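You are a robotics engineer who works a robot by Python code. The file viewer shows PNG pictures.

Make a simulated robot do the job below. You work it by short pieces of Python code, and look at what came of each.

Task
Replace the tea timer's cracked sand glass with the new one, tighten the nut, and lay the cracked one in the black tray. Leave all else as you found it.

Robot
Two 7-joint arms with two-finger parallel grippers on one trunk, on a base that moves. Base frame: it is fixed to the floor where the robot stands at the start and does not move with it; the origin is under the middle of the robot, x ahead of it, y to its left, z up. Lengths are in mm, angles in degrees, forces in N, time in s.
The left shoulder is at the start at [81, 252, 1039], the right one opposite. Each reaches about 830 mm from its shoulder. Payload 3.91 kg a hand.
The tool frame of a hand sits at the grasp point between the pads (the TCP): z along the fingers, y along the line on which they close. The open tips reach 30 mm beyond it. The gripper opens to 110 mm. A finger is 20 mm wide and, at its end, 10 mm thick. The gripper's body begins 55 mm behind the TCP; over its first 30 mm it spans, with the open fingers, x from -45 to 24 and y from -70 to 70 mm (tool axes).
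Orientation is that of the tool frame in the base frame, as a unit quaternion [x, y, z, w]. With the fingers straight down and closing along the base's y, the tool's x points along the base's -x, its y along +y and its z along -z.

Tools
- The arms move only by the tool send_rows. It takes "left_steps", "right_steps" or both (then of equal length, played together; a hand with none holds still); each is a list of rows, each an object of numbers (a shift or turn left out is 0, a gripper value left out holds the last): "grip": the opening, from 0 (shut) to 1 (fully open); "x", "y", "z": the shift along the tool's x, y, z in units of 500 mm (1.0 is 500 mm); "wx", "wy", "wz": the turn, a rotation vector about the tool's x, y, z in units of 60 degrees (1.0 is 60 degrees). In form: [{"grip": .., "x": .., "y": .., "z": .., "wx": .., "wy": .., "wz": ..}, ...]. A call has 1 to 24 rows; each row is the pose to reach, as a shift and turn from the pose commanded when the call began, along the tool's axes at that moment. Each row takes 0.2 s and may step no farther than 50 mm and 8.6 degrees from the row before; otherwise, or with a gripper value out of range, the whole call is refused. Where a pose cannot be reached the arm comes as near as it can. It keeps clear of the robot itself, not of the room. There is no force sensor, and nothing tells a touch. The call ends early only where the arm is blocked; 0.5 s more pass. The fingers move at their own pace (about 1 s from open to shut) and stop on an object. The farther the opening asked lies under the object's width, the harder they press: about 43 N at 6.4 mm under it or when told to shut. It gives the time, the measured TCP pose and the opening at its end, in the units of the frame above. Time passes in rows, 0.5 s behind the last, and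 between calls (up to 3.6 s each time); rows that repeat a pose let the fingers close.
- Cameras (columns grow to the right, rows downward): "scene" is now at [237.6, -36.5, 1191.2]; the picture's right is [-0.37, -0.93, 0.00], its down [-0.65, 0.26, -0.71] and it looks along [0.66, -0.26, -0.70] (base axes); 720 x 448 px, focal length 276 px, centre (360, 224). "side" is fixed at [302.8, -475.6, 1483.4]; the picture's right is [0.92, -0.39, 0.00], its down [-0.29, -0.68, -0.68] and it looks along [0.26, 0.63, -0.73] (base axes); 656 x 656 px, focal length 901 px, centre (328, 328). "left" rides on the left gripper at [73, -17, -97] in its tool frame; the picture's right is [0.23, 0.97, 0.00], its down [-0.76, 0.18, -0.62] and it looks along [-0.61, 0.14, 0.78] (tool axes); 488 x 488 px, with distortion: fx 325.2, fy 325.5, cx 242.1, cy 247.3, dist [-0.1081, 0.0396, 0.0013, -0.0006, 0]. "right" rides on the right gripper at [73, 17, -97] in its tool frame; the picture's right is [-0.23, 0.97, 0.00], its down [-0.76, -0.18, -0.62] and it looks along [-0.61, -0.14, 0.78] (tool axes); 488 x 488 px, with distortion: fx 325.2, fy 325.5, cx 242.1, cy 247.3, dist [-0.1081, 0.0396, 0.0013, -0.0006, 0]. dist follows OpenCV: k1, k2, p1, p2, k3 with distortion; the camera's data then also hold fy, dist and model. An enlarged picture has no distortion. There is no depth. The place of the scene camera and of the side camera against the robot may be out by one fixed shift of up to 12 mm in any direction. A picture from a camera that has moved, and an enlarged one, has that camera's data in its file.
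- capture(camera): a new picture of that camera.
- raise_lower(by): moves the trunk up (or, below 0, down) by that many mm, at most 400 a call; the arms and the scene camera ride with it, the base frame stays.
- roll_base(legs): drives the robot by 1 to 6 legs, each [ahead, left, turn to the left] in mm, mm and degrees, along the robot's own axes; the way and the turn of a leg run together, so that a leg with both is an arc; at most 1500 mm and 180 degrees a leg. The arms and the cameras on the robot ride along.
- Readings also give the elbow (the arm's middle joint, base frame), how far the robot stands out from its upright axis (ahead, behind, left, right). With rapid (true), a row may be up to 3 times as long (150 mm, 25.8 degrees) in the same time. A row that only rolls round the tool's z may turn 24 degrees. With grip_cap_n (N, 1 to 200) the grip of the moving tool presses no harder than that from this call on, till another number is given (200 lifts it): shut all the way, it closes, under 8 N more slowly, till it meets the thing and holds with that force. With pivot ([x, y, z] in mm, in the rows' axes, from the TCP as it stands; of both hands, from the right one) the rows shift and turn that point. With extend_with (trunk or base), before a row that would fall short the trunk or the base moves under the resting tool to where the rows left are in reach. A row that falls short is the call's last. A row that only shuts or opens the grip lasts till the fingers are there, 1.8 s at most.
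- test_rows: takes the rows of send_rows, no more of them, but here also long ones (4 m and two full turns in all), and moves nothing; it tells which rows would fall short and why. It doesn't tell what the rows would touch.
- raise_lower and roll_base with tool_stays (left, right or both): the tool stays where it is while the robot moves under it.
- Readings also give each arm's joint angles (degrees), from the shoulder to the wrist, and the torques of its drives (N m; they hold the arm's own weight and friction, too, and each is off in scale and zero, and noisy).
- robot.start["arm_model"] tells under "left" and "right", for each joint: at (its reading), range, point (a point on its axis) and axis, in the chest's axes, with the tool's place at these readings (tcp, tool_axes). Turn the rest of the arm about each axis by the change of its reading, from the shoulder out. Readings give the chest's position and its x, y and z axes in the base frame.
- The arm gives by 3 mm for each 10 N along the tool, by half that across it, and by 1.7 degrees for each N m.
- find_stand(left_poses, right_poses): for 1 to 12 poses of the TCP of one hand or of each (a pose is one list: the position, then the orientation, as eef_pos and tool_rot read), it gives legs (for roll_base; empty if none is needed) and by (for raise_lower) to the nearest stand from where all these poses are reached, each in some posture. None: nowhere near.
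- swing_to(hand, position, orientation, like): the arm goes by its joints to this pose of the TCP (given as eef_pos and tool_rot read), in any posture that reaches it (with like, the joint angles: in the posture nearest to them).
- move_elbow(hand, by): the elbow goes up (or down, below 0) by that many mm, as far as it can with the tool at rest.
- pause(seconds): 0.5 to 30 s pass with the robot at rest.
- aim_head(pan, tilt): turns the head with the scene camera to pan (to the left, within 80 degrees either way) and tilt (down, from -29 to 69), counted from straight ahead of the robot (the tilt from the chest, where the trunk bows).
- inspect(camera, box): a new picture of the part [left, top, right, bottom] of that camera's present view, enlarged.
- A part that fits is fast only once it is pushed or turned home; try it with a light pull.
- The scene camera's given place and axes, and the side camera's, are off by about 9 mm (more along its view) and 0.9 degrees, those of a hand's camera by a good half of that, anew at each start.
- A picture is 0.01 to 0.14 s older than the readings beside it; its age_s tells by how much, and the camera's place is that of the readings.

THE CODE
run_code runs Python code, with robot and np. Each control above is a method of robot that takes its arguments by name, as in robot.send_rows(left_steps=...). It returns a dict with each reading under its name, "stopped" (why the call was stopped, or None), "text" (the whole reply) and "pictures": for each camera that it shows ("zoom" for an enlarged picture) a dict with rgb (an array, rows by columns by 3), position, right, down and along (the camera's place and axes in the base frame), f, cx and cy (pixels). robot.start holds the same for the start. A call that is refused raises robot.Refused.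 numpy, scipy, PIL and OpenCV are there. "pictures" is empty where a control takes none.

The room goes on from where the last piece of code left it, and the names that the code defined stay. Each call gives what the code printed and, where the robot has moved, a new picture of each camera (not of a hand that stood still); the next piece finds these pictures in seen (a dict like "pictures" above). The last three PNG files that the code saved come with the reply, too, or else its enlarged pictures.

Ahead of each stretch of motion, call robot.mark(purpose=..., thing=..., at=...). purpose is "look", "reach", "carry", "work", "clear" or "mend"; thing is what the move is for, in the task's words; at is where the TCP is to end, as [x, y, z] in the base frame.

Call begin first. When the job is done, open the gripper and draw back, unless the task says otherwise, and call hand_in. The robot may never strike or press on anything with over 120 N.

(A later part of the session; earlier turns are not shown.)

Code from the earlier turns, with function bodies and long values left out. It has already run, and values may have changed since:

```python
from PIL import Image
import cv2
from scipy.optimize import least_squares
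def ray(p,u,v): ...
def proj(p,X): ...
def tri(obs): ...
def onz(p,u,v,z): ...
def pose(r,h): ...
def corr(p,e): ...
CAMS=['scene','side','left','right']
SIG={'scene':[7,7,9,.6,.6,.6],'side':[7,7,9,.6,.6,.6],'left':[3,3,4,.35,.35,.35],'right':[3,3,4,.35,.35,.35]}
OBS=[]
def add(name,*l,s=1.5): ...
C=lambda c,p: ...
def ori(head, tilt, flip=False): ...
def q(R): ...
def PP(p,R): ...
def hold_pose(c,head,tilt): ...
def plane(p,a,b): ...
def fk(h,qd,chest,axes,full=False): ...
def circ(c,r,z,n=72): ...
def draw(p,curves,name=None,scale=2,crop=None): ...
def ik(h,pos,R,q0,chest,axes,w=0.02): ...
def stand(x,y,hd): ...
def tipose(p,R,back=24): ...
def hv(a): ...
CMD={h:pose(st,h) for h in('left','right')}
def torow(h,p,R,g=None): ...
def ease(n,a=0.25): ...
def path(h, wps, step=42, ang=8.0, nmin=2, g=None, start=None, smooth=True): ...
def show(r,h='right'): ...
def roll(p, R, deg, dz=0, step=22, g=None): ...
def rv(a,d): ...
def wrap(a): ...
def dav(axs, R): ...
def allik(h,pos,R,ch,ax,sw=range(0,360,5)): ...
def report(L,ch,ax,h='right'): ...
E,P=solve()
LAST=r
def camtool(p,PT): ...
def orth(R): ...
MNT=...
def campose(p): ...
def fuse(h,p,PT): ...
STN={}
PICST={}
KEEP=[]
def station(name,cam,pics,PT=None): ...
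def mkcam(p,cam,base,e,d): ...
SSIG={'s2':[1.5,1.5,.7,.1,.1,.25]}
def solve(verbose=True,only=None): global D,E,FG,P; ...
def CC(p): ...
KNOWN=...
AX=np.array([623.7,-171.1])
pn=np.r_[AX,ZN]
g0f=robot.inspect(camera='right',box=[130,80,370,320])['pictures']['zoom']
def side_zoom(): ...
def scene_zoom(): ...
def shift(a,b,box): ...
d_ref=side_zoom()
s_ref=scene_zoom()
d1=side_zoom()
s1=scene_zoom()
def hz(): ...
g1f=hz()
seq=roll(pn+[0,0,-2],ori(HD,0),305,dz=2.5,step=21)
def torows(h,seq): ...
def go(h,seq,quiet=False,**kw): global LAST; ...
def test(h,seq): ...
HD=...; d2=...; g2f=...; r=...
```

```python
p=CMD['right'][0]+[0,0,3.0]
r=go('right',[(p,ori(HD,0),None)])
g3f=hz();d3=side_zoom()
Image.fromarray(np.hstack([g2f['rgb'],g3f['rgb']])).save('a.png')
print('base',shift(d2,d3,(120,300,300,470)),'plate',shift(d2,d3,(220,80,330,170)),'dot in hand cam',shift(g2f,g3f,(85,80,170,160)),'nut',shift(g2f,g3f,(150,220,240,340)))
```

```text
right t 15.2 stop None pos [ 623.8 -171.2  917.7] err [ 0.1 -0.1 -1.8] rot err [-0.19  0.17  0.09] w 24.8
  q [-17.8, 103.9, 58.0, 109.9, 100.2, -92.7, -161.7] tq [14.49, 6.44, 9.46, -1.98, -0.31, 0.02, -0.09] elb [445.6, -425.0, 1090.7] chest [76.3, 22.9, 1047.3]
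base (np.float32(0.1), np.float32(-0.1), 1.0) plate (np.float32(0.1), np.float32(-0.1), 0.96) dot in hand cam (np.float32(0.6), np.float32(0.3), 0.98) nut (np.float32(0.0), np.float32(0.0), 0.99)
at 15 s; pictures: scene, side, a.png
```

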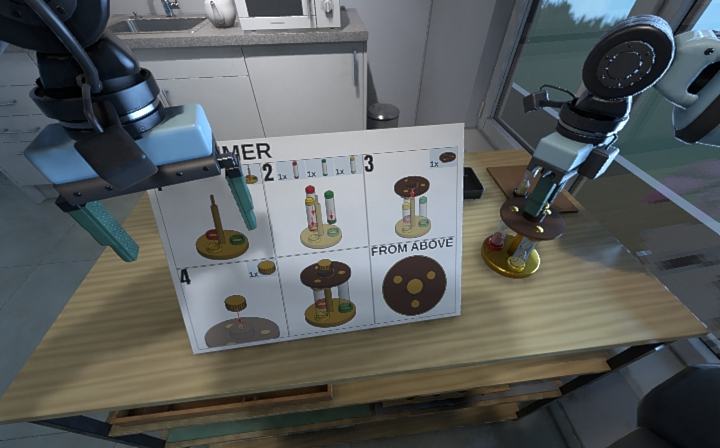

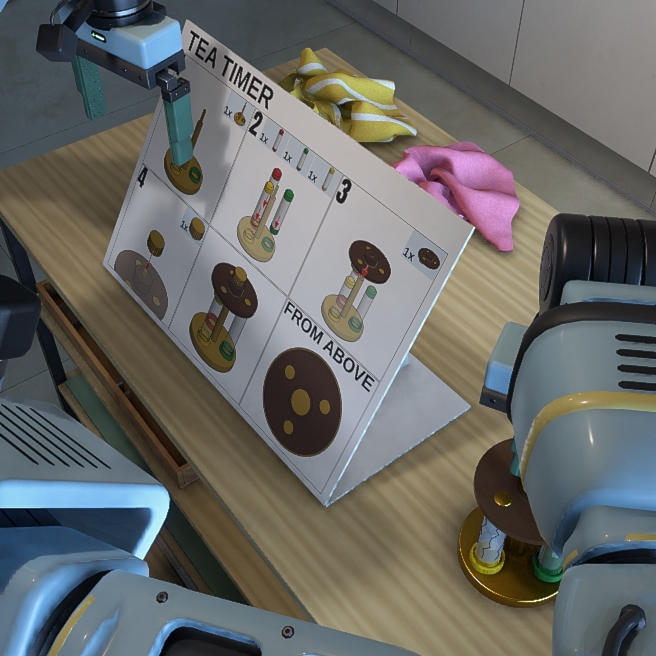

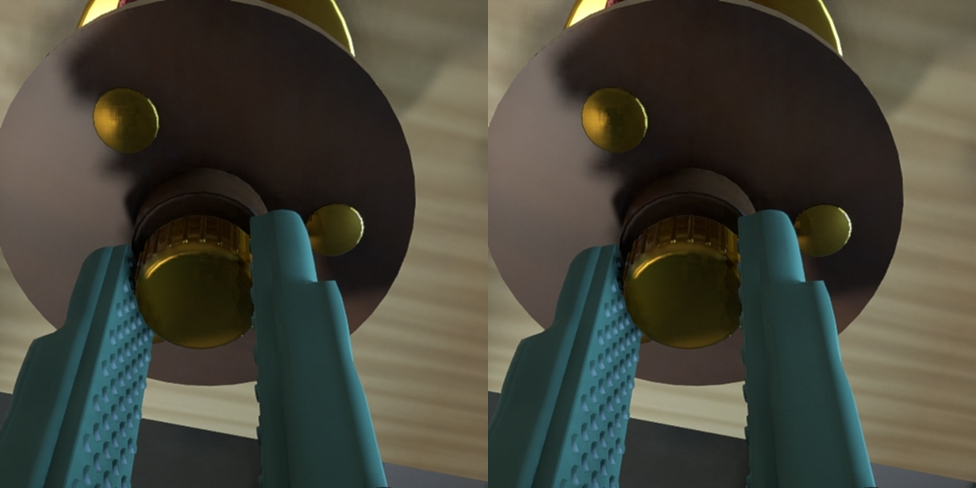

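```python
def stroke_off(zn):
    global HD
    p=np.r_[AX,zn]
    robot.mark(purpose='work',thing='nut',at=[float(a) for a in p])
    seq=[(p,ori(HD,0),None),(p,ori(HD,0),0.33)]+roll(p,ori(HD,0),-322,step=23.5);HD-=322
    seq+=[(p,ori(HD,0),0.0)]
    r=go('right',seq)
    if r['stopped']:return r
    seq=roll(p,ori(HD,0),322,dz=1.0,step=21);HD+=322
    seq+=[(p+[0,0,3.5],ori(HD,0),None)]
    return go('right',seq)
r=stroke_off(916.9)
g4f=hz();d4=side_zoom()
Image.fromarray(np.hstack([g3f['rgb'],g4f['rgb']])).save('a.png')
print('base',shift(d2,d4,(120,300,300,470)),'plate',shift(d2,d4,(220,80,330,170)),'hub in hand cam',shift(g3f,g4f,(160,160,250,200)),'nut',shift(g3f,g4f,(150,220,240,340)))
```

```text
right t 19.7 stop None pos [ 623.3 -170.7  917.4] err [-0.4  0.4  0.5] rot err [-0.24  0.1  -0.14] w 24.9
  q [-10.7, 105.2, 49.5, 110.1, 101.5, -90.3, 160.3] tq [11.83, 6.76, 8.42, -1.12, -0.12, -0.07, -0.03] elb [445.1, -421.8, 1103.0] chest [76.2, 23.1, 1047.0]
right t 23.6 stop None pos [ 623.2 -170.6  918.9] err [-0.5  0.5 -1.5] rot err [0.11 0.04 0.31] w 24.9
  q [-16.5, 103.7, 56.8, 110.1, 100.3, -92.2, -162.1] tq [13.65, 5.48, 9.19, -1.46, -0.3, -0.52, -0.05] elb [444.8, -424.9, 1092.9] chest [76.5, 23.2, 1047.5]
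base (np.float32(1.0), np.float32(0.2), 0.99) plate (np.float32(1.1), np.float32(0.7), 0.94) hub in hand cam (np.float32(0.1), np.float32(0.2), 0.98) nut (np.float32(-0.2), np.float32(1.8), 0.92)
at 24 s; pictures: scene, side, a.png
```

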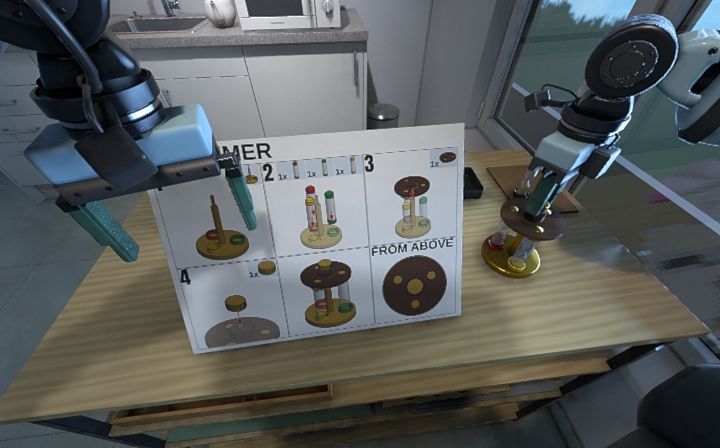

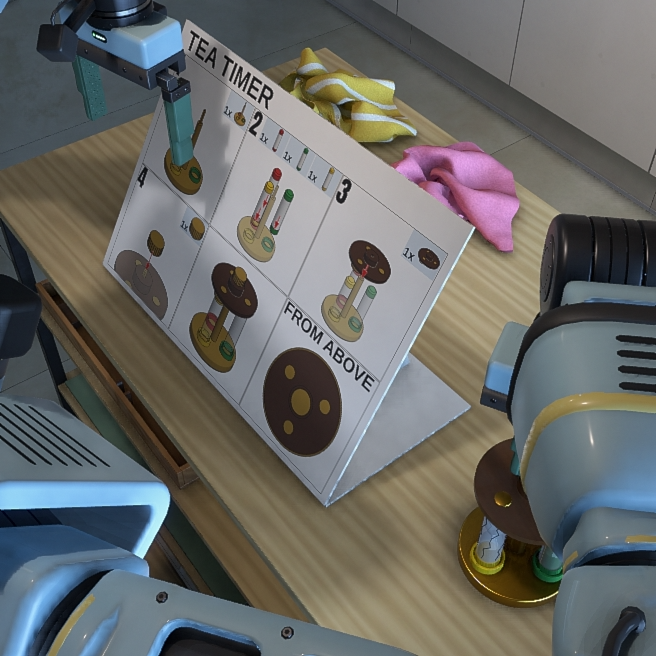

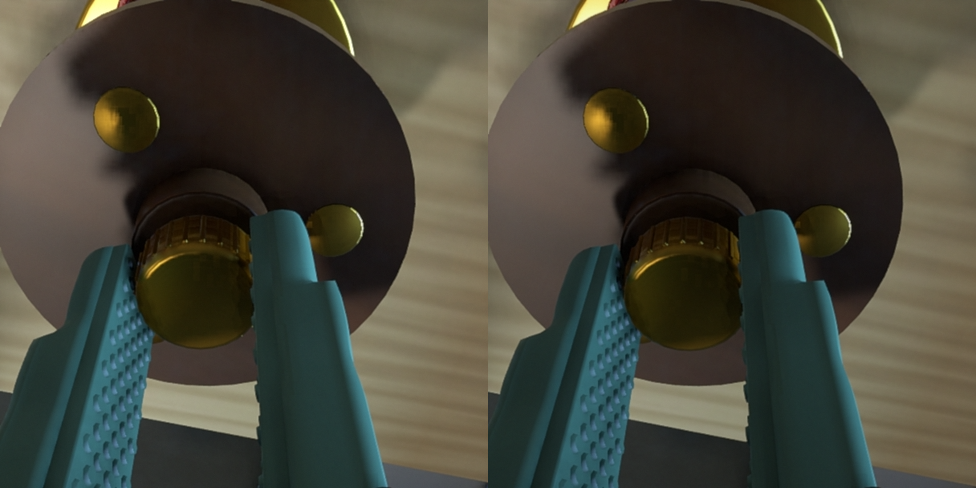

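```python
r=stroke_off(918.0)
g5f=hz();d5=side_zoom()
Image.fromarray(np.hstack([g4f['rgb'],g5f['rgb']])).save('a.png')
print('base',shift(d2,d5,(120,300,300,470)),'plate',shift(d2,d5,(220,80,330,170)),'hub in hand cam',shift(g3f,g5f,(160,160,250,195)),'nut',shift(g3f,g5f,(150,220,240,340)))
```

```text
right t 28.0 stop None pos [ 623.3 -171.8  919.8] err [-0.4 -0.7  1.8] rot err [-0.13  0.34 -0.23] w 24.9
  q [-9.4, 105.4, 48.1, 109.9, 101.9, -90.2, 160.1] tq [12.12, 6.89, 8.44, -1.4, -0.36, 0.03, 0.05] elb [442.5, -421.6, 1101.4] chest [76.0, 23.1, 1047.3]
right t 31.8 stop None pos [ 623.4 -171.7  920.6] err [-0.3 -0.6 -0.9] rot err [-0.08  0.21 -0.16] w 24.9
  q [-17.2, 103.9, 57.2, 110.0, 100.3, -92.4, -161.6] tq [14.78, 6.13, 9.91, -1.08, -0.19, 0.05, 0.0] elb [443.4, -425.8, 1091.5] chest [77.1, 22.6, 1050.4]
base (np.float32(1.3), np.float32(1.1), 0.99) plate (np.float32(1.7), np.float32(0.9), 0.97) hub in hand cam (np.float32(-0.5), np.float32(-7.1), 0.98) nut (np.float32(-0.2), np.float32(-4.1), 0.96)
at 32 s; pictures: scene, side, a.png
```

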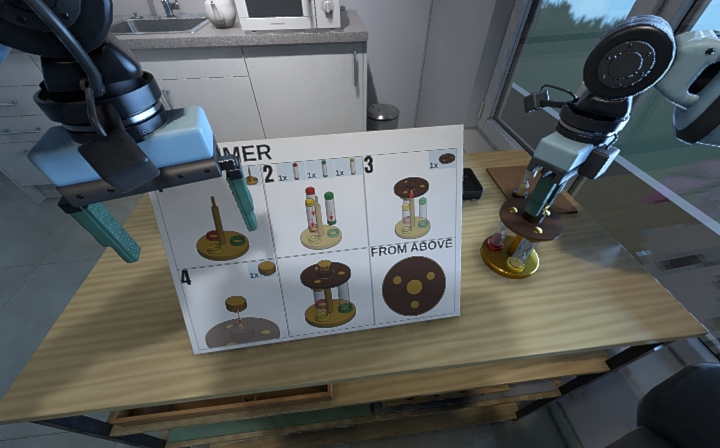

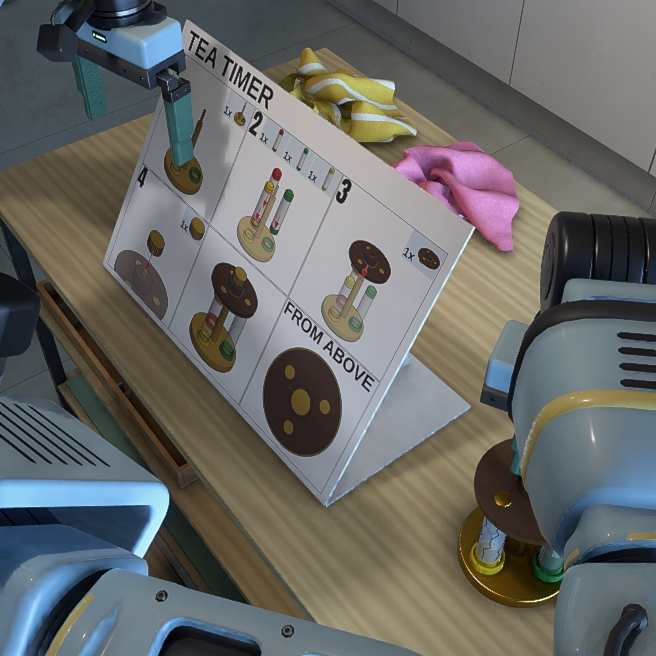

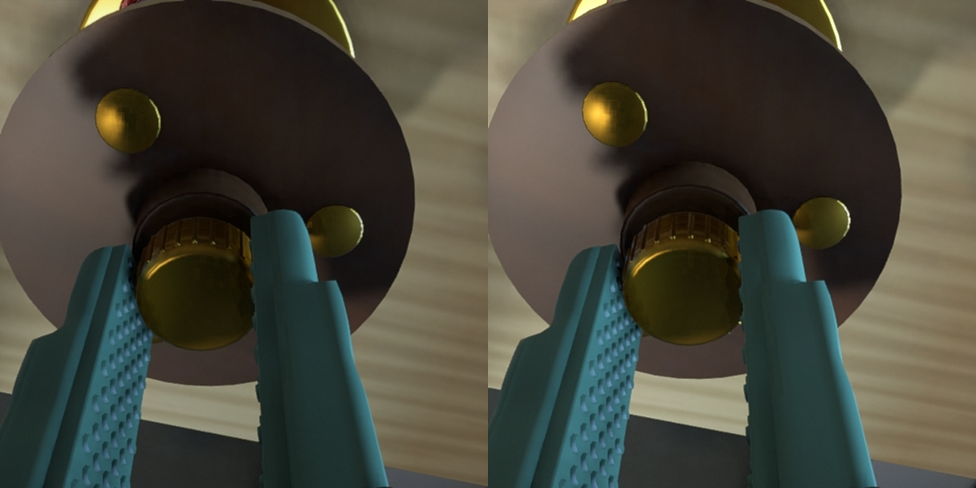

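```python
def stroke_off(zn):
    global HD
    p=np.r_[AX,zn]
    robot.mark(purpose='work',thing='nut',at=[float(a) for a in p])
    seq=[(p,ori(HD,0),None),(p,ori(HD,0),0.33)]+roll(p,ori(HD,0),-322,step=23.5);HD-=322
    seq+=[(p,ori(HD,0),0.0)]
    r=go('right',seq)
    if r['stopped']:return None
    z0=r['right_eef_pos'][2]
    seq=roll(p,ori(HD,0),322,dz=1.2,step=21);HD+=322
    seq+=[(p+[0,0,3.7],ori(HD,0),None)]
    r=go('right',seq)
    if r['stopped']:return None
    g=hz();a=shift(g3f,g,(160,160,250,195));b=shift(g3f,g,(150,220,240,340))
    rise=0.9-a[1]/2.05+b[1]/2.45
    print('dz reading',round(r['right_eef_pos'][2]-z0,1),'hub',a,'nut',b,'nut rise',rise,'base',shift(d2,side_zoom(),(120,300,300,470)))
    return g,rise,b[1]/2.45
out=stroke_off(918.0);NS=4
Image.fromarray(np.hstack([g5f['rgb'],out[0]['rgb']])).save('a.png')
```

```text
right t 36.3 stop None pos [ 623.9 -171.3  919.2] err [ 0.2 -0.2  1.2] rot err [-0.1  -0.24 -0.14] w 24.8
  q [-11.9, 104.7, 50.4, 110.3, 100.9, -90.1, 160.3] tq [12.31, 6.78, 8.68, -1.71, -0.31, -0.03, -0.03] elb [442.5, -422.8, 1102.5] chest [77.3, 22.3, 1052.6]
right t 40.1 stop None pos [ 622.8 -172.   920.2] err [-0.9 -0.9 -1.5] rot err [ 0.11  0.04 -0.16] w 24.8
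  q [-18.0, 103.6, 58.6, 110.1, 100.0, -92.8, -161.4] tq [14.51, 5.85, 9.53, -1.01, -0.19, -0.2, -0.09] elb [444.3, -423.6, 1089.9] chest [77.5, 22.8, 1049.7]
dz reading 1.0 hub (np.float32(0.2), np.float32(-6.2), 0.98) nut (np.float32(-1.2), np.float32(-0.2), 0.91) nut rise 3.8427577 base (np.float32(1.8), np.float32(1.1), 0.99)
at 40 s; pictures: scene, side, a.png
```

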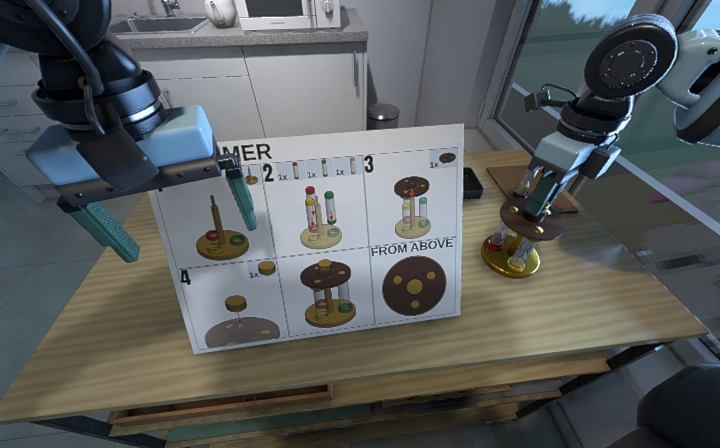

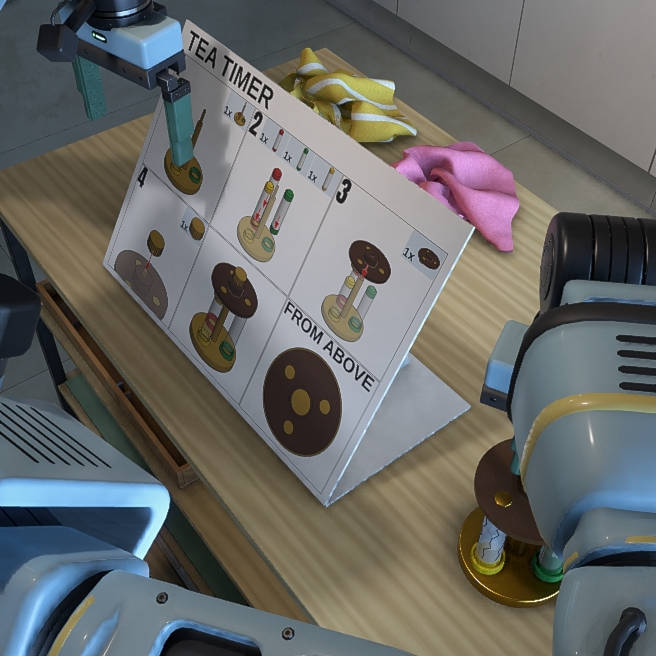

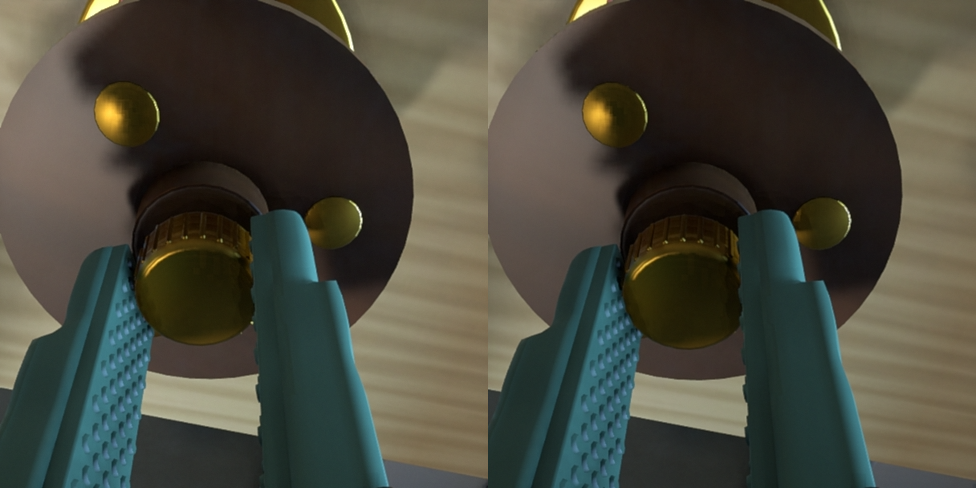

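```python
zn=918.0;prev=out
for k in range(3):
    zn+=0.9
    out=stroke_off(zn);NS+=1
    if out is None or out[1]-prev[1]>1.7 or out[1]-prev[1]<0.3:break
    prev=out
print(NS)
Image.fromarray(np.hstack([g5f['rgb'],out[0]['rgb']])).save('a.png');sz=scene_zoom();Image.fromarray(sz['rgb']).save('b.png')
```

```text
right t 44.6 stop None pos [ 623.  -171.8  920.1] err [-0.7 -0.7  1.2] rot err [0.03 0.32 0.02] w 24.8
  q [-11.3, 105.0, 50.0, 109.8, 101.6, -90.4, 159.9] tq [12.11, 6.6, 8.48, -1.84, -0.25, 0.03, -0.07] elb [445.0, -424.0, 1101.4] chest [75.3, 22.8, 1050.5]
right t 48.5 stop None pos [ 622.4 -170.8  923.9] err [-1.3  0.3  1.3] rot err [ 0.08 -0.21  0.09] w 24.8
  q [-16.1, 103.9, 57.1, 109.9, 100.6, -92.9, -161.8] tq [12.16, 6.41, 8.48, -1.33, 0.02, -0.12, 0.05] elb [443.3, -422.8, 1090.5] chest [76.6, 23.1, 1049.3]
dz reading 3.8 hub (np.float32(-0.6), np.float32(-10.2), 0.96) nut (np.float32(0.2), np.float32(0.2), 0.94) nut rise 5.9572425 base (np.float32(2.0), np.float32(1.2), 0.99)
5
at 49 s; pictures: scene, right, side, a.png, b.png
```

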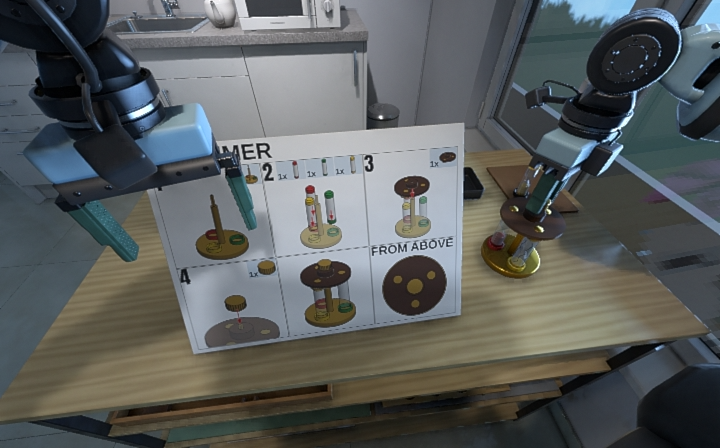

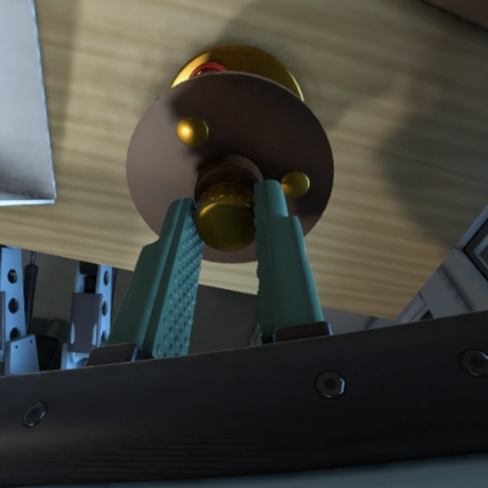

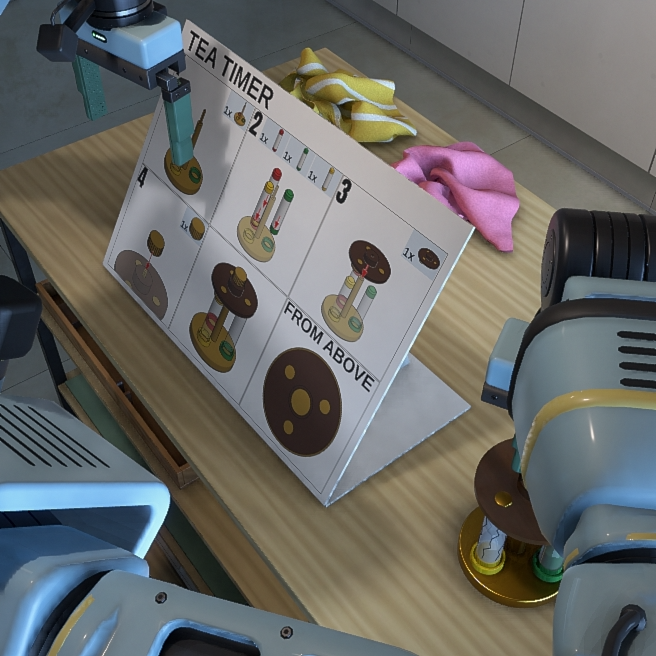

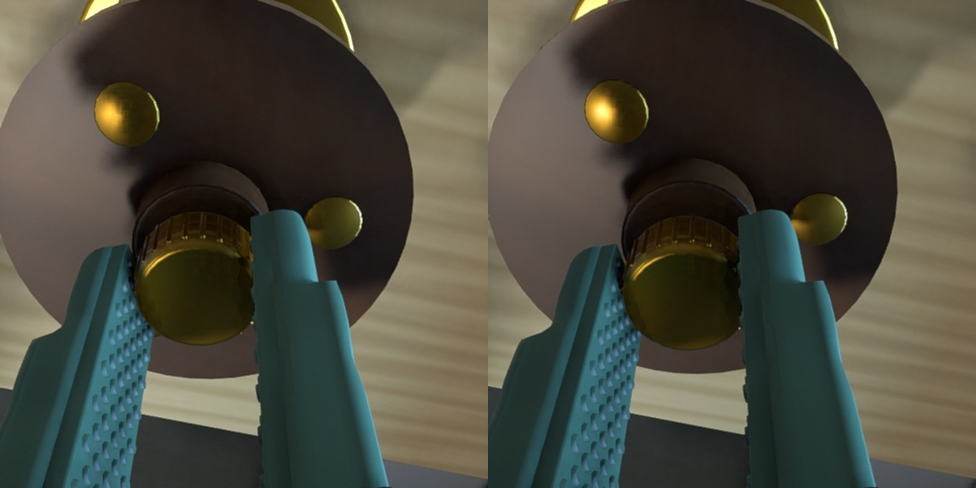

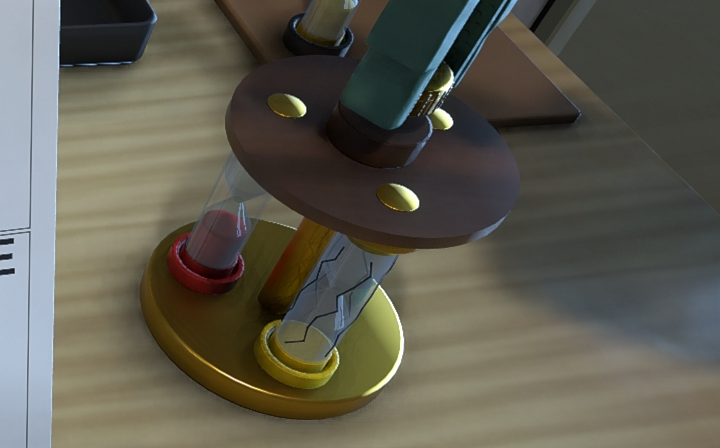

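```python
g6f=out[0]
NUTP=np.array([575,-325,792.0]);HN=150
p=CMD['right'][0]
seq=path('right',[(p+[0,0,20],ori(HD,0)),(p+[-12,-40,30],ori(HD-12,0)),(NUTP+[5,18,110],ori(HN+22,0)),(NUTP+[0,0,55],ori(HN+8,0)),(NUTP+[0,0,10],ori(HN,0))],step=38)
r=test('right',seq)
if 'short' not in r['text']:
    robot.mark(purpose='carry',thing='nut',at=[float(a) for a in NUTP])
    r=go('right',seq);HD=HN
    n1=hz();PRn1=pose(LAST,'right')
    sa=robot.inspect(camera='scene',box=[460,170,680,310])['pictures']['zoom']
    sb=robot.inspect(camera='scene',box=[470,185,590,280])['pictures']['zoom']
```

```text
every row is in reach
right t 51.3 stop None pos [ 575.6 -323.8  800.7] err [ 0.6  1.2 -1.3] rot err [-0.08  0.14  0.09] w 24.8
  q [-17.4, 71.3, 52.1, 116.1, 79.4, -94.9, -110.2] tq [4.43, 6.78, 8.53, 1.66, -0.1, -0.1, -0.08] elb [320.3, -497.3, 972.5] chest [76.6, 22.1, 1051.2]
at 51 s; pictures: scene, right, side, 107_zoom.png, 108_zoom.png, 109_zoom.png
```

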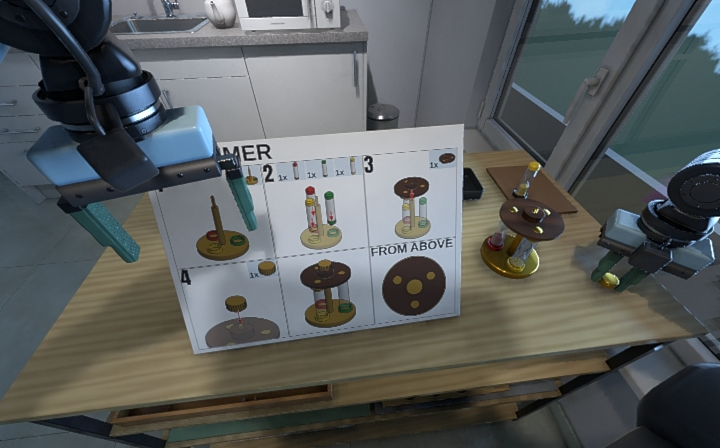

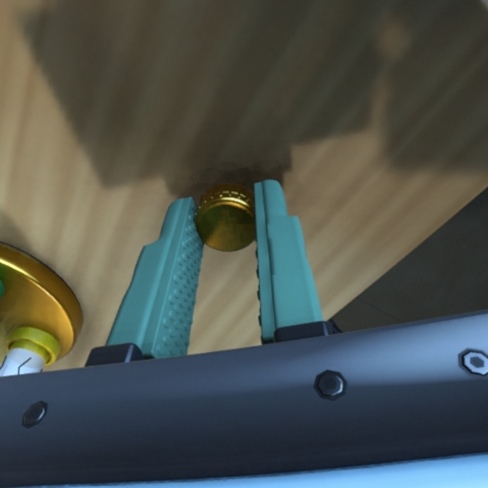

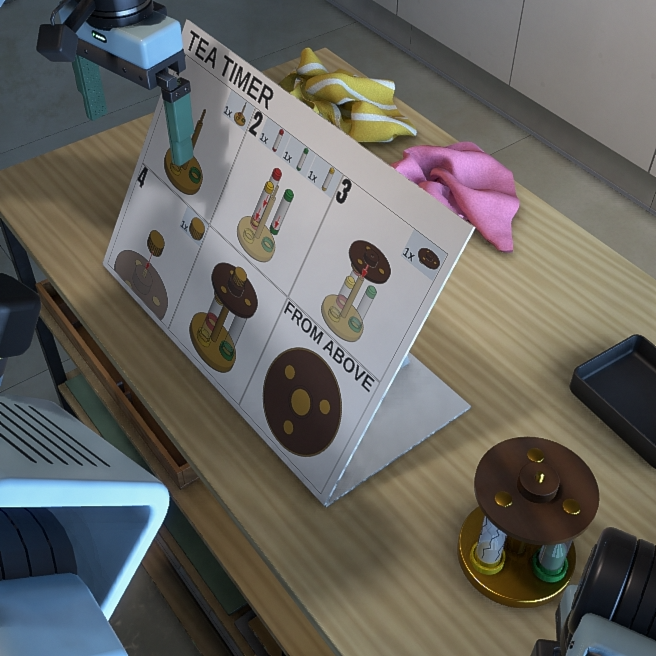

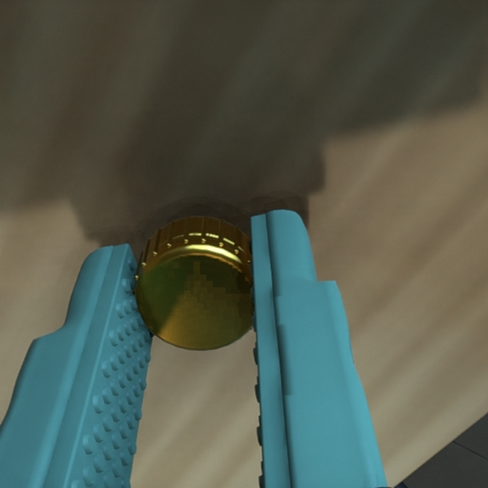

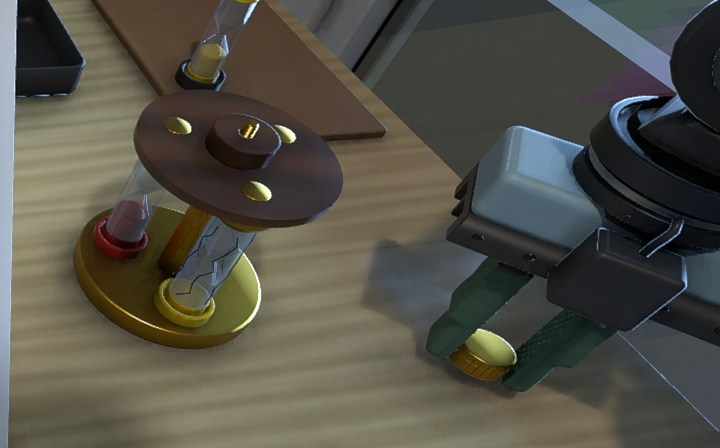

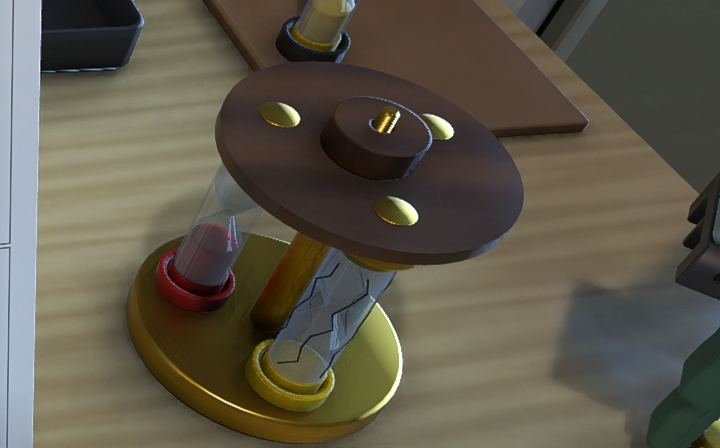

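```python
da=robot.inspect(camera='side',box=[440,420,640,620])['pictures']['zoom'];PICST[id(da)]='d0';KEEP.append(da)
n1b=robot.inspect(camera='right',box=[0,225,160,385])['pictures']['zoom']
station('r4','right',[n1,n1b],PRn1);station('s4','scene',[sa,sb]);D['s4']=D['s2']*[1,1,0,1,1,1]
cT=np.array([623.9,-171.2])
def timer_curves(c,zt=762,zb=774,rb=51.5):
    cs=[circ(c,rb,zt),circ(c,rb,zb),circ(c,49.5,871.2),circ(c,15.5,883.2,36),circ(c,3,891,12)]
    for k in('ydot','gdot','rdot'):cs.append(circ(P[k],15,zb+7,36))
    return cs
cs=timer_curves(cT)
draw(CC(da),cs,'a.png',crop=(60,40,560,630));draw(CC(n1b),cs,'b.png');draw(CC(sb),cs,'c.png',crop=(110,40,540,448));
```

```text
at 51 s; pictures: a.png, b.png, c.png
```

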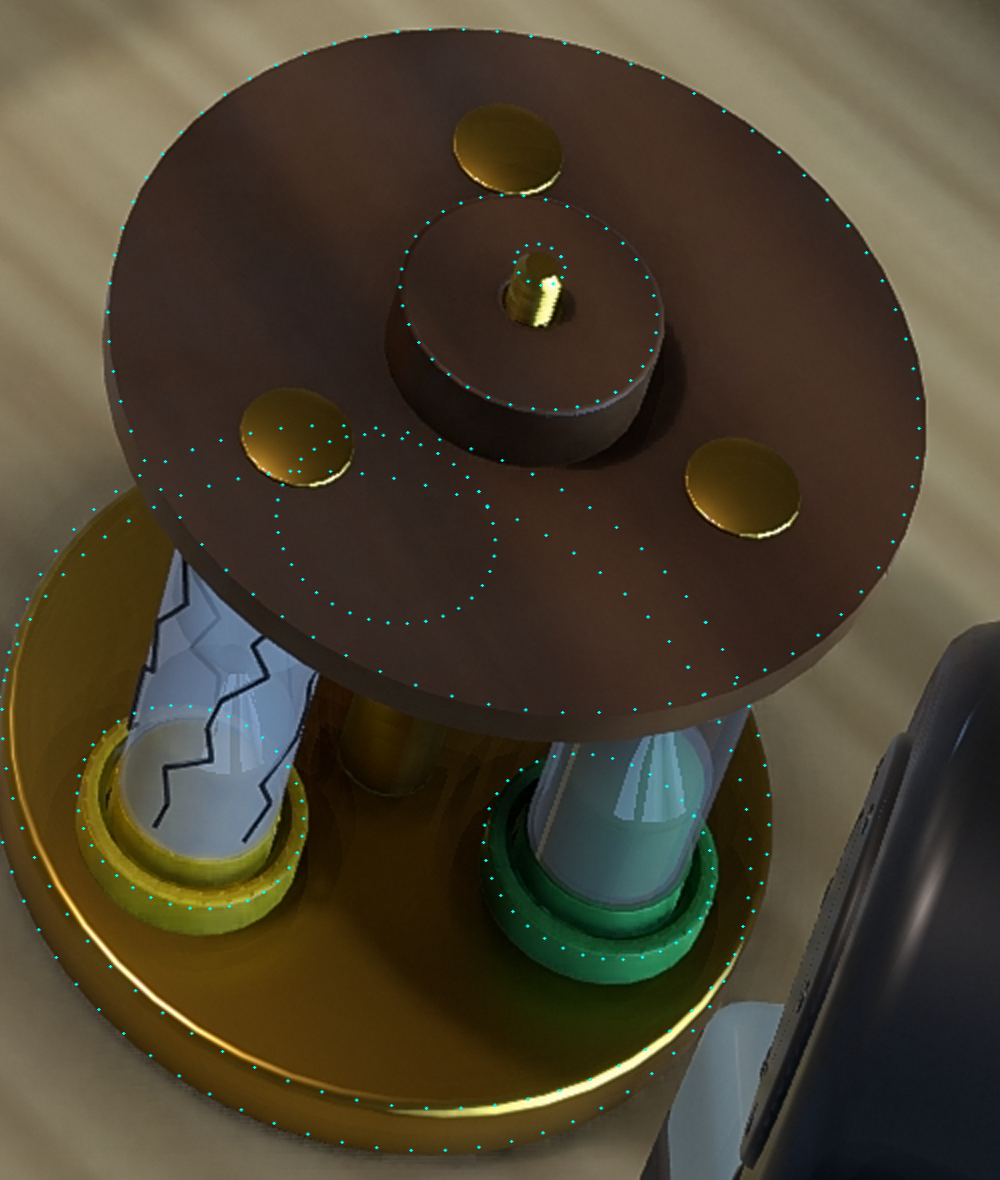

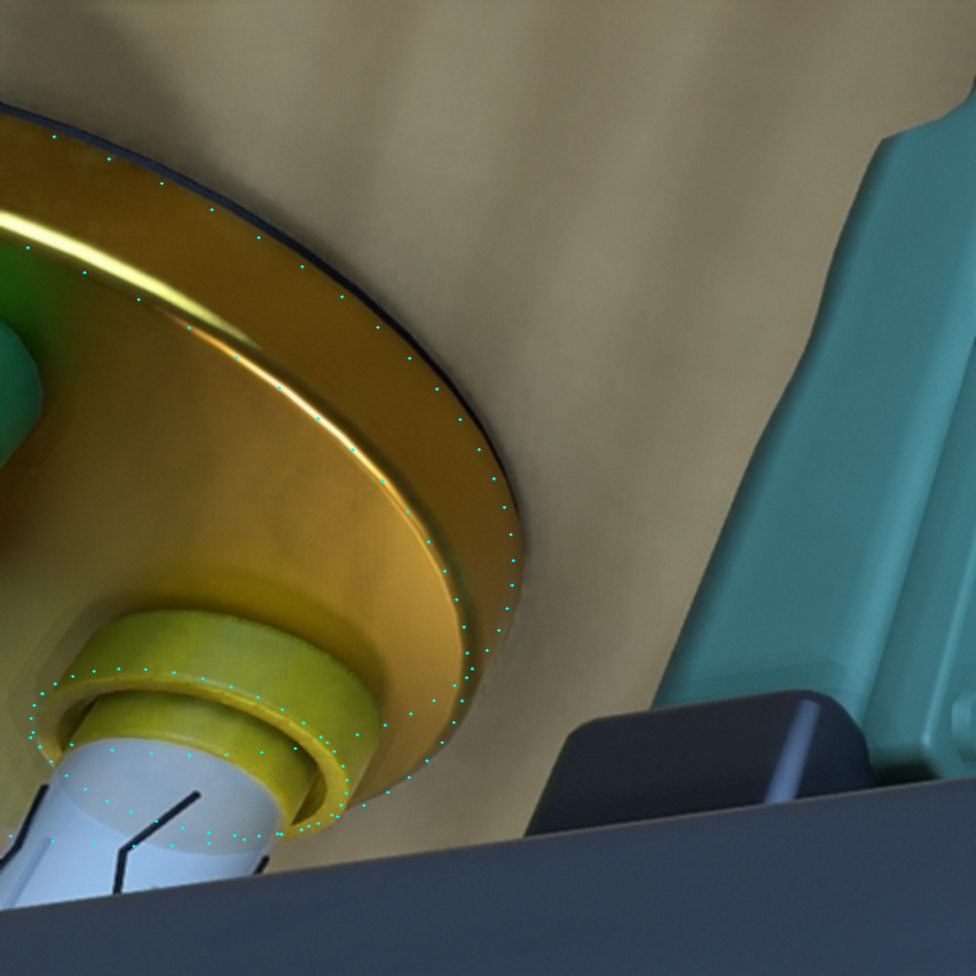

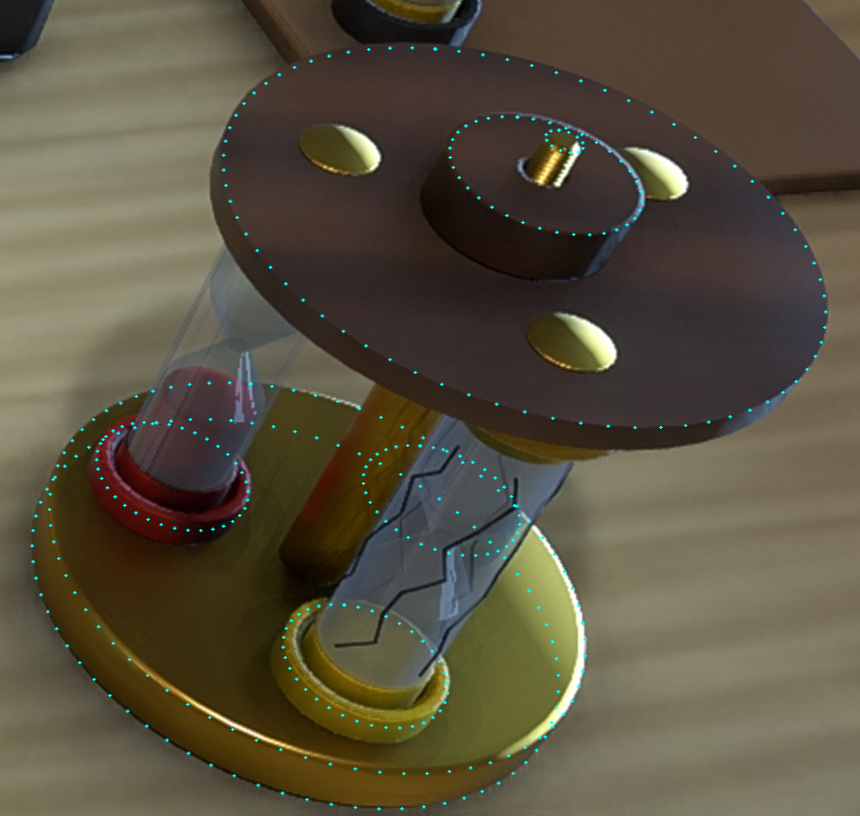

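```python
ZT=760.0
NUTP=np.array([575,-325,790.7])
robot.mark(purpose='carry',thing='nut',at=[float(a) for a in NUTP])
r=go('right',path('right',[(NUTP,ori(HD,0))],step=5)+[(NUTP,ori(HD,0),None)])
n2=hz();print('nut in hand',shift(n1,n2,(150,215,240,340)))
robot.mark(purpose='clear',thing='nut',at=[575,-325,850])
r=go('right',[(NUTP,ori(HD,0),0.45)])
n3=hz();PRn3=pose(LAST,'right');print('nut after release',shift(n2,n3,(160,215,235,340)))
HP=80
seq=path('right',[(NUTP+[0,0,35],ori(HD,0)),(NUTP+[5,20,120],ori(HD-25,0)),([612,-210,945],ori(HP+10,0)),([624,-171.2,930],ori(HP,0))],step=40)
r=test('right',seq)
if 'short' not in r['text']:
    robot.mark(purpose='reach',thing='top plate',at=[624,-171,904])
    r=go('right',seq);HD=HP
    p1=robot.inspect(camera='right',box=[100,20,360,280])['pictures']['zoom'];PRp1=pose(LAST,'right')
```

```text
right t 52.5 stop None pos [ 575.3 -324.   794.9] err [0.3 1.  4.2] rot err [-0.08  0.14  0.09] w 24.8
  q [-17.7, 71.1, 51.0, 116.1, 78.7, -93.7, -110.3] tq [3.28, 6.16, 6.5, 1.41, -0.13, 0.3, 0.05] elb [320.2, -500.3, 971.9] chest [76.2, 22.2, 1051.3]
nut in hand (np.float32(-0.0), np.float32(0.0), 0.99)
right t 53.3 stop None pos [ 574.  -324.6  791. ] err [-1.   0.4  0.3] rot err [-0.11  0.03 -0.02] w 49.5
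  q [-17.7, 71.0, 50.7, 116.1, 78.4, -93.3, -110.0] tq [4.23, 6.62, 8.27, 1.56, -0.05, -0.1, 0.03] elb [318.5, -494.9, 968.7] chest [76.5, 22.2, 1051.2]
nut after release (np.float32(-0.1), np.float32(5.2), 0.95)
every row is in reach
right t 56.1 stop None pos [ 623.8 -170.3  932.2] err [-0.2  0.9  2.2] rot err [-0.15  0.18 -0.14] w 49.5
  q [-16.0, 104.4, 57.8, 109.3, 101.3, -94.0, -19.6] tq [11.92, 5.64, 8.26, -1.03, -0.01, -0.01, -0.08] elb [448.2, -423.3, 1097.0] chest [76.2, 22.8, 1048.8]
at 56 s; pictures: scene, right, side, 114_zoom.png, 116_zoom.png, 119_zoom.png
```

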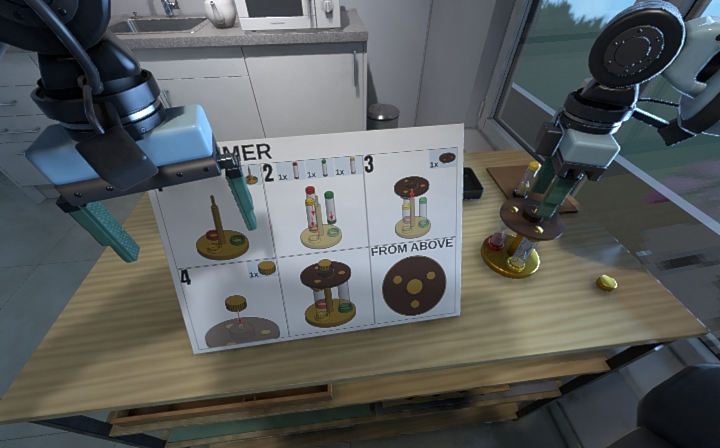

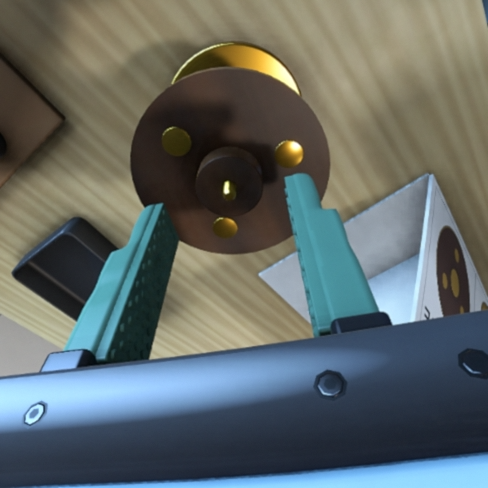

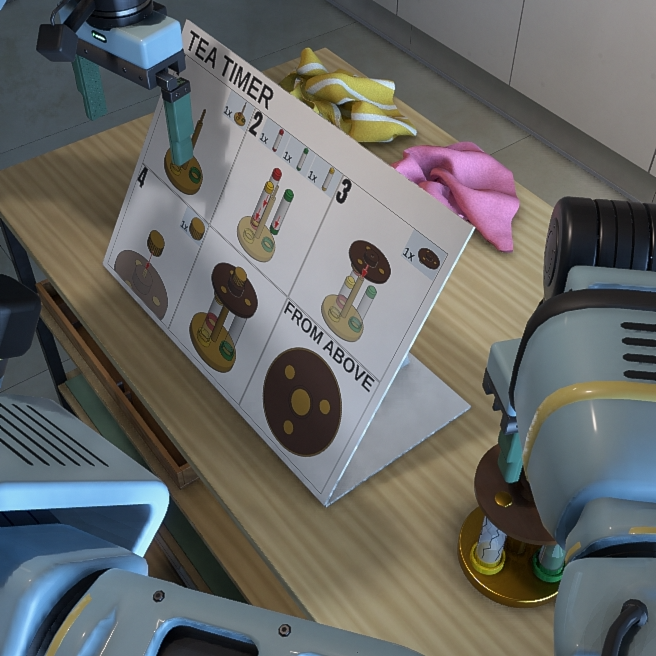

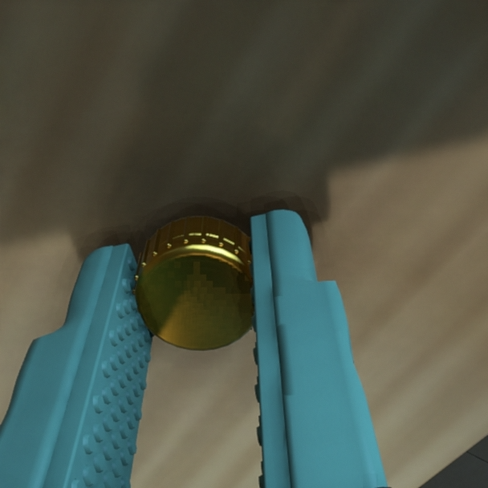

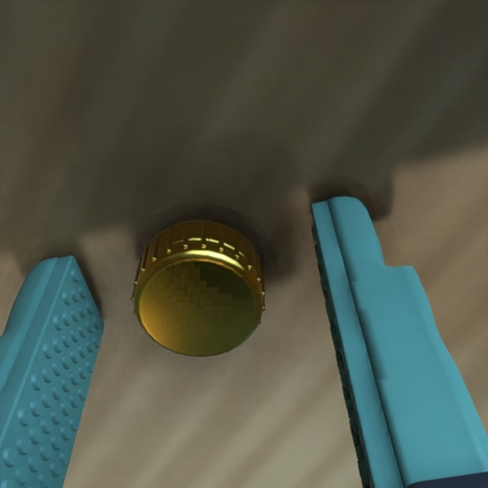

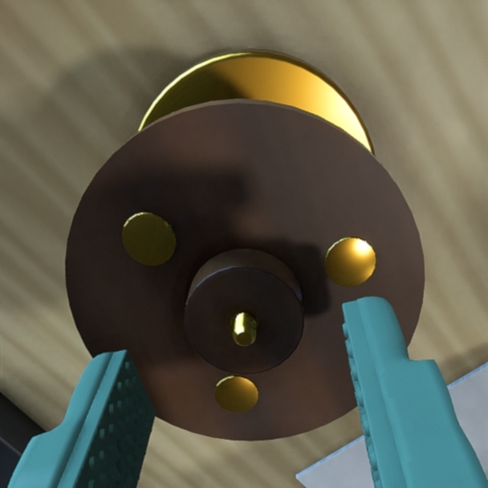

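```python
p1f=seen['right'];p1b=robot.inspect(camera='right',box=[0,190,150,340])['pictures']['zoom']
station('r5','right',[p1,p1f,p1b],PRp1);SSIG['s4']=[1.5,1.5,1,.1,.1,.25]
add('y2',('right',p1,350,261),('side',da,208.5,258.5),('scene',sb,396,211))
add('g2',('right',p1,149,238.5),('side',da,431.5,283.5))
add('r2',('right',p1,237,394),('side',da,314,114),('scene',sb,280,114))
add('stud',('right',p1,244,336),('side',da,330,173),('scene',sb,391.5,111),s=2)
add('matc2',('right',p1f,65,121));add('matc',('scene',sb,588,122),s=3)
add('scorner',('right',p1f,431,174))
solve()
c=CC(p1);t,R=c['tool'];cT=(P['y2']+P['g2']+P['r2'])/3
print('tool',t,'stud in tool',R.T@(P['stud']-t),'plate',cT,R.T@(cT-t))
Image.fromarray(p1b['rgb']).save('a.png')
```

```text
scene [-1.33 -5.6   1.03 -0.48  0.02  0.32] [1.99 1.97 1.39 0.23 0.21 0.15]
side [ 3.98 -7.56 -4.52  0.09  0.35  0.04] [4.71 5.04 2.79 0.36 0.34 0.22]
left [-3.24  2.02  5.19 -0.04  0.07 -0.13] [0.76 1.02 1.24 0.25 0.26 0.12]
right [ 6.6  -4.05  8.92  0.35 -0.33  0.02] [0.38 0.91 1.23 0.16 0.13 0.09]
hw,dy,dz [ 9.6   0.62 -0.13] [0.1  0.25 1.34]
r0 [-0.17  0.19 -0.14 -0.01 -0.    0.05]
l0 [ 0.03  0.18 -0.02  0.02 -0.   -0.  ]
s0 [ 0.24  0.01  0.12 -0.01 -0.04  0.03]
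d0 [ 0.07  0.02  0.08 -0.   -0.01 -0.01]
r1 [-0.22 -0.35  0.14  0.02  0.02 -0.07]
r2 [-0.35 -0.25  0.01 -0.01  0.02  0.  ]
s2 [-0.79 -1.16  0.01 -0.01  0.01 -0.11]
r3 [ 0.28 -0.1  -0.23 -0.01 -0.    0.04]
r4 [ 0. -0.  0.  0. -0. -0.]
s4 [-0.84  0.15 -0.39  0.01  0.04 -0.12]
r5 [ 0.18  0.18  0.22 -0.   -0.04  0.01]
g2 [ 662.32 -179.52  825.04] [12.96 11.15 24.95]
gdot [ 638.77 -198.75  870.19] [0.45 0.39 1.61]
gtop [ 833.49 -248.82  847.33] [10.35  4.34  6.33]
matc [ 776.43 -361.7   765.66] [1.79 1.51 2.68]
matc2 [ 746.09 -225.77  766.24] [1.46 0.84 2.82]
nut [ 623.68 -171.13  897.43] [0.4  0.39 1.56]
r2 [ 640.62 -144.36  868.81] [0.67 0.69 1.88]
rdot [ 638.93 -144.69  871.05] [0.42 0.38 1.61]
stud [ 624.92 -170.94  887.34] [0.68 0.67 1.88]
tcorner [ 508.19 -454.83  758.4 ] [1.   1.49 2.4 ]
y2 [ 593.93 -171.02  868.35] [0.51 0.6  1.81]
ydot [ 592.47 -171.37  870.27] [0.35 0.34 1.53]
res ('right', (-1, -55, 30)) [-0.02 -2.08]
res ('side', 'nut') [-0.28 -1.58]
res ('scene', 'tcorner') [ 1.5  -1.03]
res ('right', 'g2') [-3.12 19.03]
res ('side', 'g2') [-1.45  1.69]
tool [ 624.84 -171.53  931.6 ] stud in tool [-0.7  -0.09 44.26] plate [ 632.29 -164.97  854.07] [-7.96 -6.38 77.5 ]
at 56 s; pictures: a.png
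```

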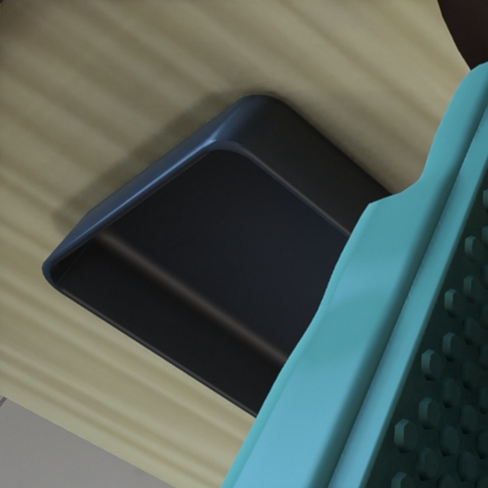

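```python
ZTIE=[('y2','ydot',0,.2),('g2','ydot',0,.2),('r2','ydot',0,.2),('gdot','ydot',0,.2),('rdot','ydot',0,.2),('matc','matc2',0,.7)]
P['g2']=P['gdot'].copy()
def solve(verbose=True,names_show=None):
    global E,D,P,FG
    names=sorted({o[2] for o in OBS});sn=list(STN);k0=27+6*len(sn)
    X0=[P[n] if n in P else tri([(CC(o[1]),o[3],o[4]) for o in OBS if o[2]==n])[0] for n in names]
    ix={n:i for i,n in enumerate(names)}
    def res(x):
        E={c:x[6*i:6*i+6] for i,c in enumerate(CAMS)};hw,dy,dz=x[24:27];D={s:x[27+6*i:33+6*i] for i,s in enumerate(sn)};P=x[k0:].reshape(-1,3)
        r=[E[c]/SIG[c] for c in CAMS]+[[(hw-10)/.7,dy/1.0,dz/1.5]]+[D[s]/SSIG.get(s,[.5,.5,.5,.1,.1,.1]) for s in sn]
        cache={}
        def cc(p):
            if id(p) not in cache:
                s=PICST[id(p)];cache[id(p)]=mkcam(p,STN[s][0],STN[s][1],E[STN[s][0]],D[s])
            return cache[id(p)]
        for c,p,(t,R),(sx,y,z),u,v,s in KNOWN:
            if c in MNT:t,R=cc(p)['tool']
            else:s=s*2
            r.append((proj(cc(p),t+R@np.array([sx*hw,y+np.sign(y)*dy,z+dz]))[0]-[u,v])/s)
        for c,p,n,u,v,s in OBS:
            r.append((proj(cc(p),P[ix[n]])[0]-[u,v])/s)
        for a,b,dd,s in ZTIE:r.append([0,(P[ix[a]][2]-P[ix[b]][2]-dd)/s])
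        return np.concatenate(r)
    x0=np.r_[np.concatenate([E[c] for c in CAMS]),FG,np.concatenate([D.get(s,np.zeros(6)) for s in sn]),np.ravel(X0)]
    s=least_squares(res,x0,loss='soft_l1',f_scale=2,max_nfev=25)
    x=s.x;E={c:x[6*i:6*i+6] for i,c in enumerate(CAMS)};D={s_:x[27+6*i:33+6*i] for i,s_ in enumerate(sn)};FG=x[24:27]
    sd=np.sqrt(np.diag(np.linalg.inv(s.jac.T@s.jac)))
    P={n:x[k0+3*i:k0+3+3*i] for i,n in enumerate(names)}
    if verbose:
        print('right',E['right'],sd[18:24],'hw,dy,dz',x[24:27])
        for s_ in sn[-4:]:print(s_,D[s_])
        for i,n in enumerate(names):
            if (n[0]!='s' or n=='stud') and (names_show is None or n in names_show):print(n,P[n],sd[k0+3*i:k0+3+3*i])
        r=res(x)[k0:].reshape(-1,2)
        for o,q_ in zip([(k[0],k[3]) for k in KNOWN]+[(o[0],o[2]) for o in OBS],r):
            if np.abs(q_).max()>1.7:print('res',o,q_)
solve()
c=CC(p1);t,R=c['tool'];cT=(P['y2']+P['g2']+P['r2'])/3
print('tool',t,'stud in tool',R.T@(P['stud']-t),'plate',cT,R.T@(cT-t))
zp=cT[2]-.7
draw(c,[circ(cT,49.5,zp),circ(cT,15.5,zp+12,36),circ(cT,51.5,zp-109.2),circ(cT,3,P['stud'][2],12)],'a.png');
```

```text
right [ 6.53 -3.6   8.14  0.38 -0.3   0.08] [0.38 0.92 1.23 0.15 0.13 0.09] hw,dy,dz [ 9.62  0.73 -0.71]
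r3 [ 0.51 -0.06 -0.22 -0.   -0.01  0.04]
r4 [-0.  0. -0. -0. -0. -0.]
s4 [-0.62 -1.01 -0.08 -0.    0.03 -0.15]
r5 [-0.2   0.22  0.15 -0.01  0.01 -0.02]
g2 [ 639.72 -198.93  871.09] [0.5  0.45 1.56]
gdot [ 639.04 -198.63  871.08] [0.42 0.38 1.56]
gtop [ 821.3  -243.29  855.16] [8.93 3.76 5.52]
matc [ 777.02 -362.04  766.25] [1.6  1.37 2.44]
matc2 [ 746.72 -225.84  766.23] [1.28 0.78 2.45]
nut [ 623.95 -171.03  898.18] [0.4  0.38 1.58]
r2 [ 639.96 -145.12  871.11] [0.5  0.48 1.56]
rdot [ 639.39 -144.61  871.19] [0.4  0.37 1.56]
stud [ 624.25 -171.66  889.7 ] [0.58 0.54 1.71]
tcorner [ 508.53 -455.04  758.71] [0.99 1.48 2.38]
y2 [ 593.38 -171.81  871.06] [0.43 0.44 1.56]
ydot [ 592.73 -171.26  871.1 ] [0.34 0.34 1.55]
res ('right', (-1, -55, 30)) [ 0.02 -1.86]
res ('side', 'rdot') [0.6  2.55]
tool [ 624.47 -171.49  931.53] stud in tool [ 0.1   0.04 41.83] plate [ 624.36 -171.96  871.09] [ 0.32 -0.18 60.44]
at 56 s; pictures: a.png
```

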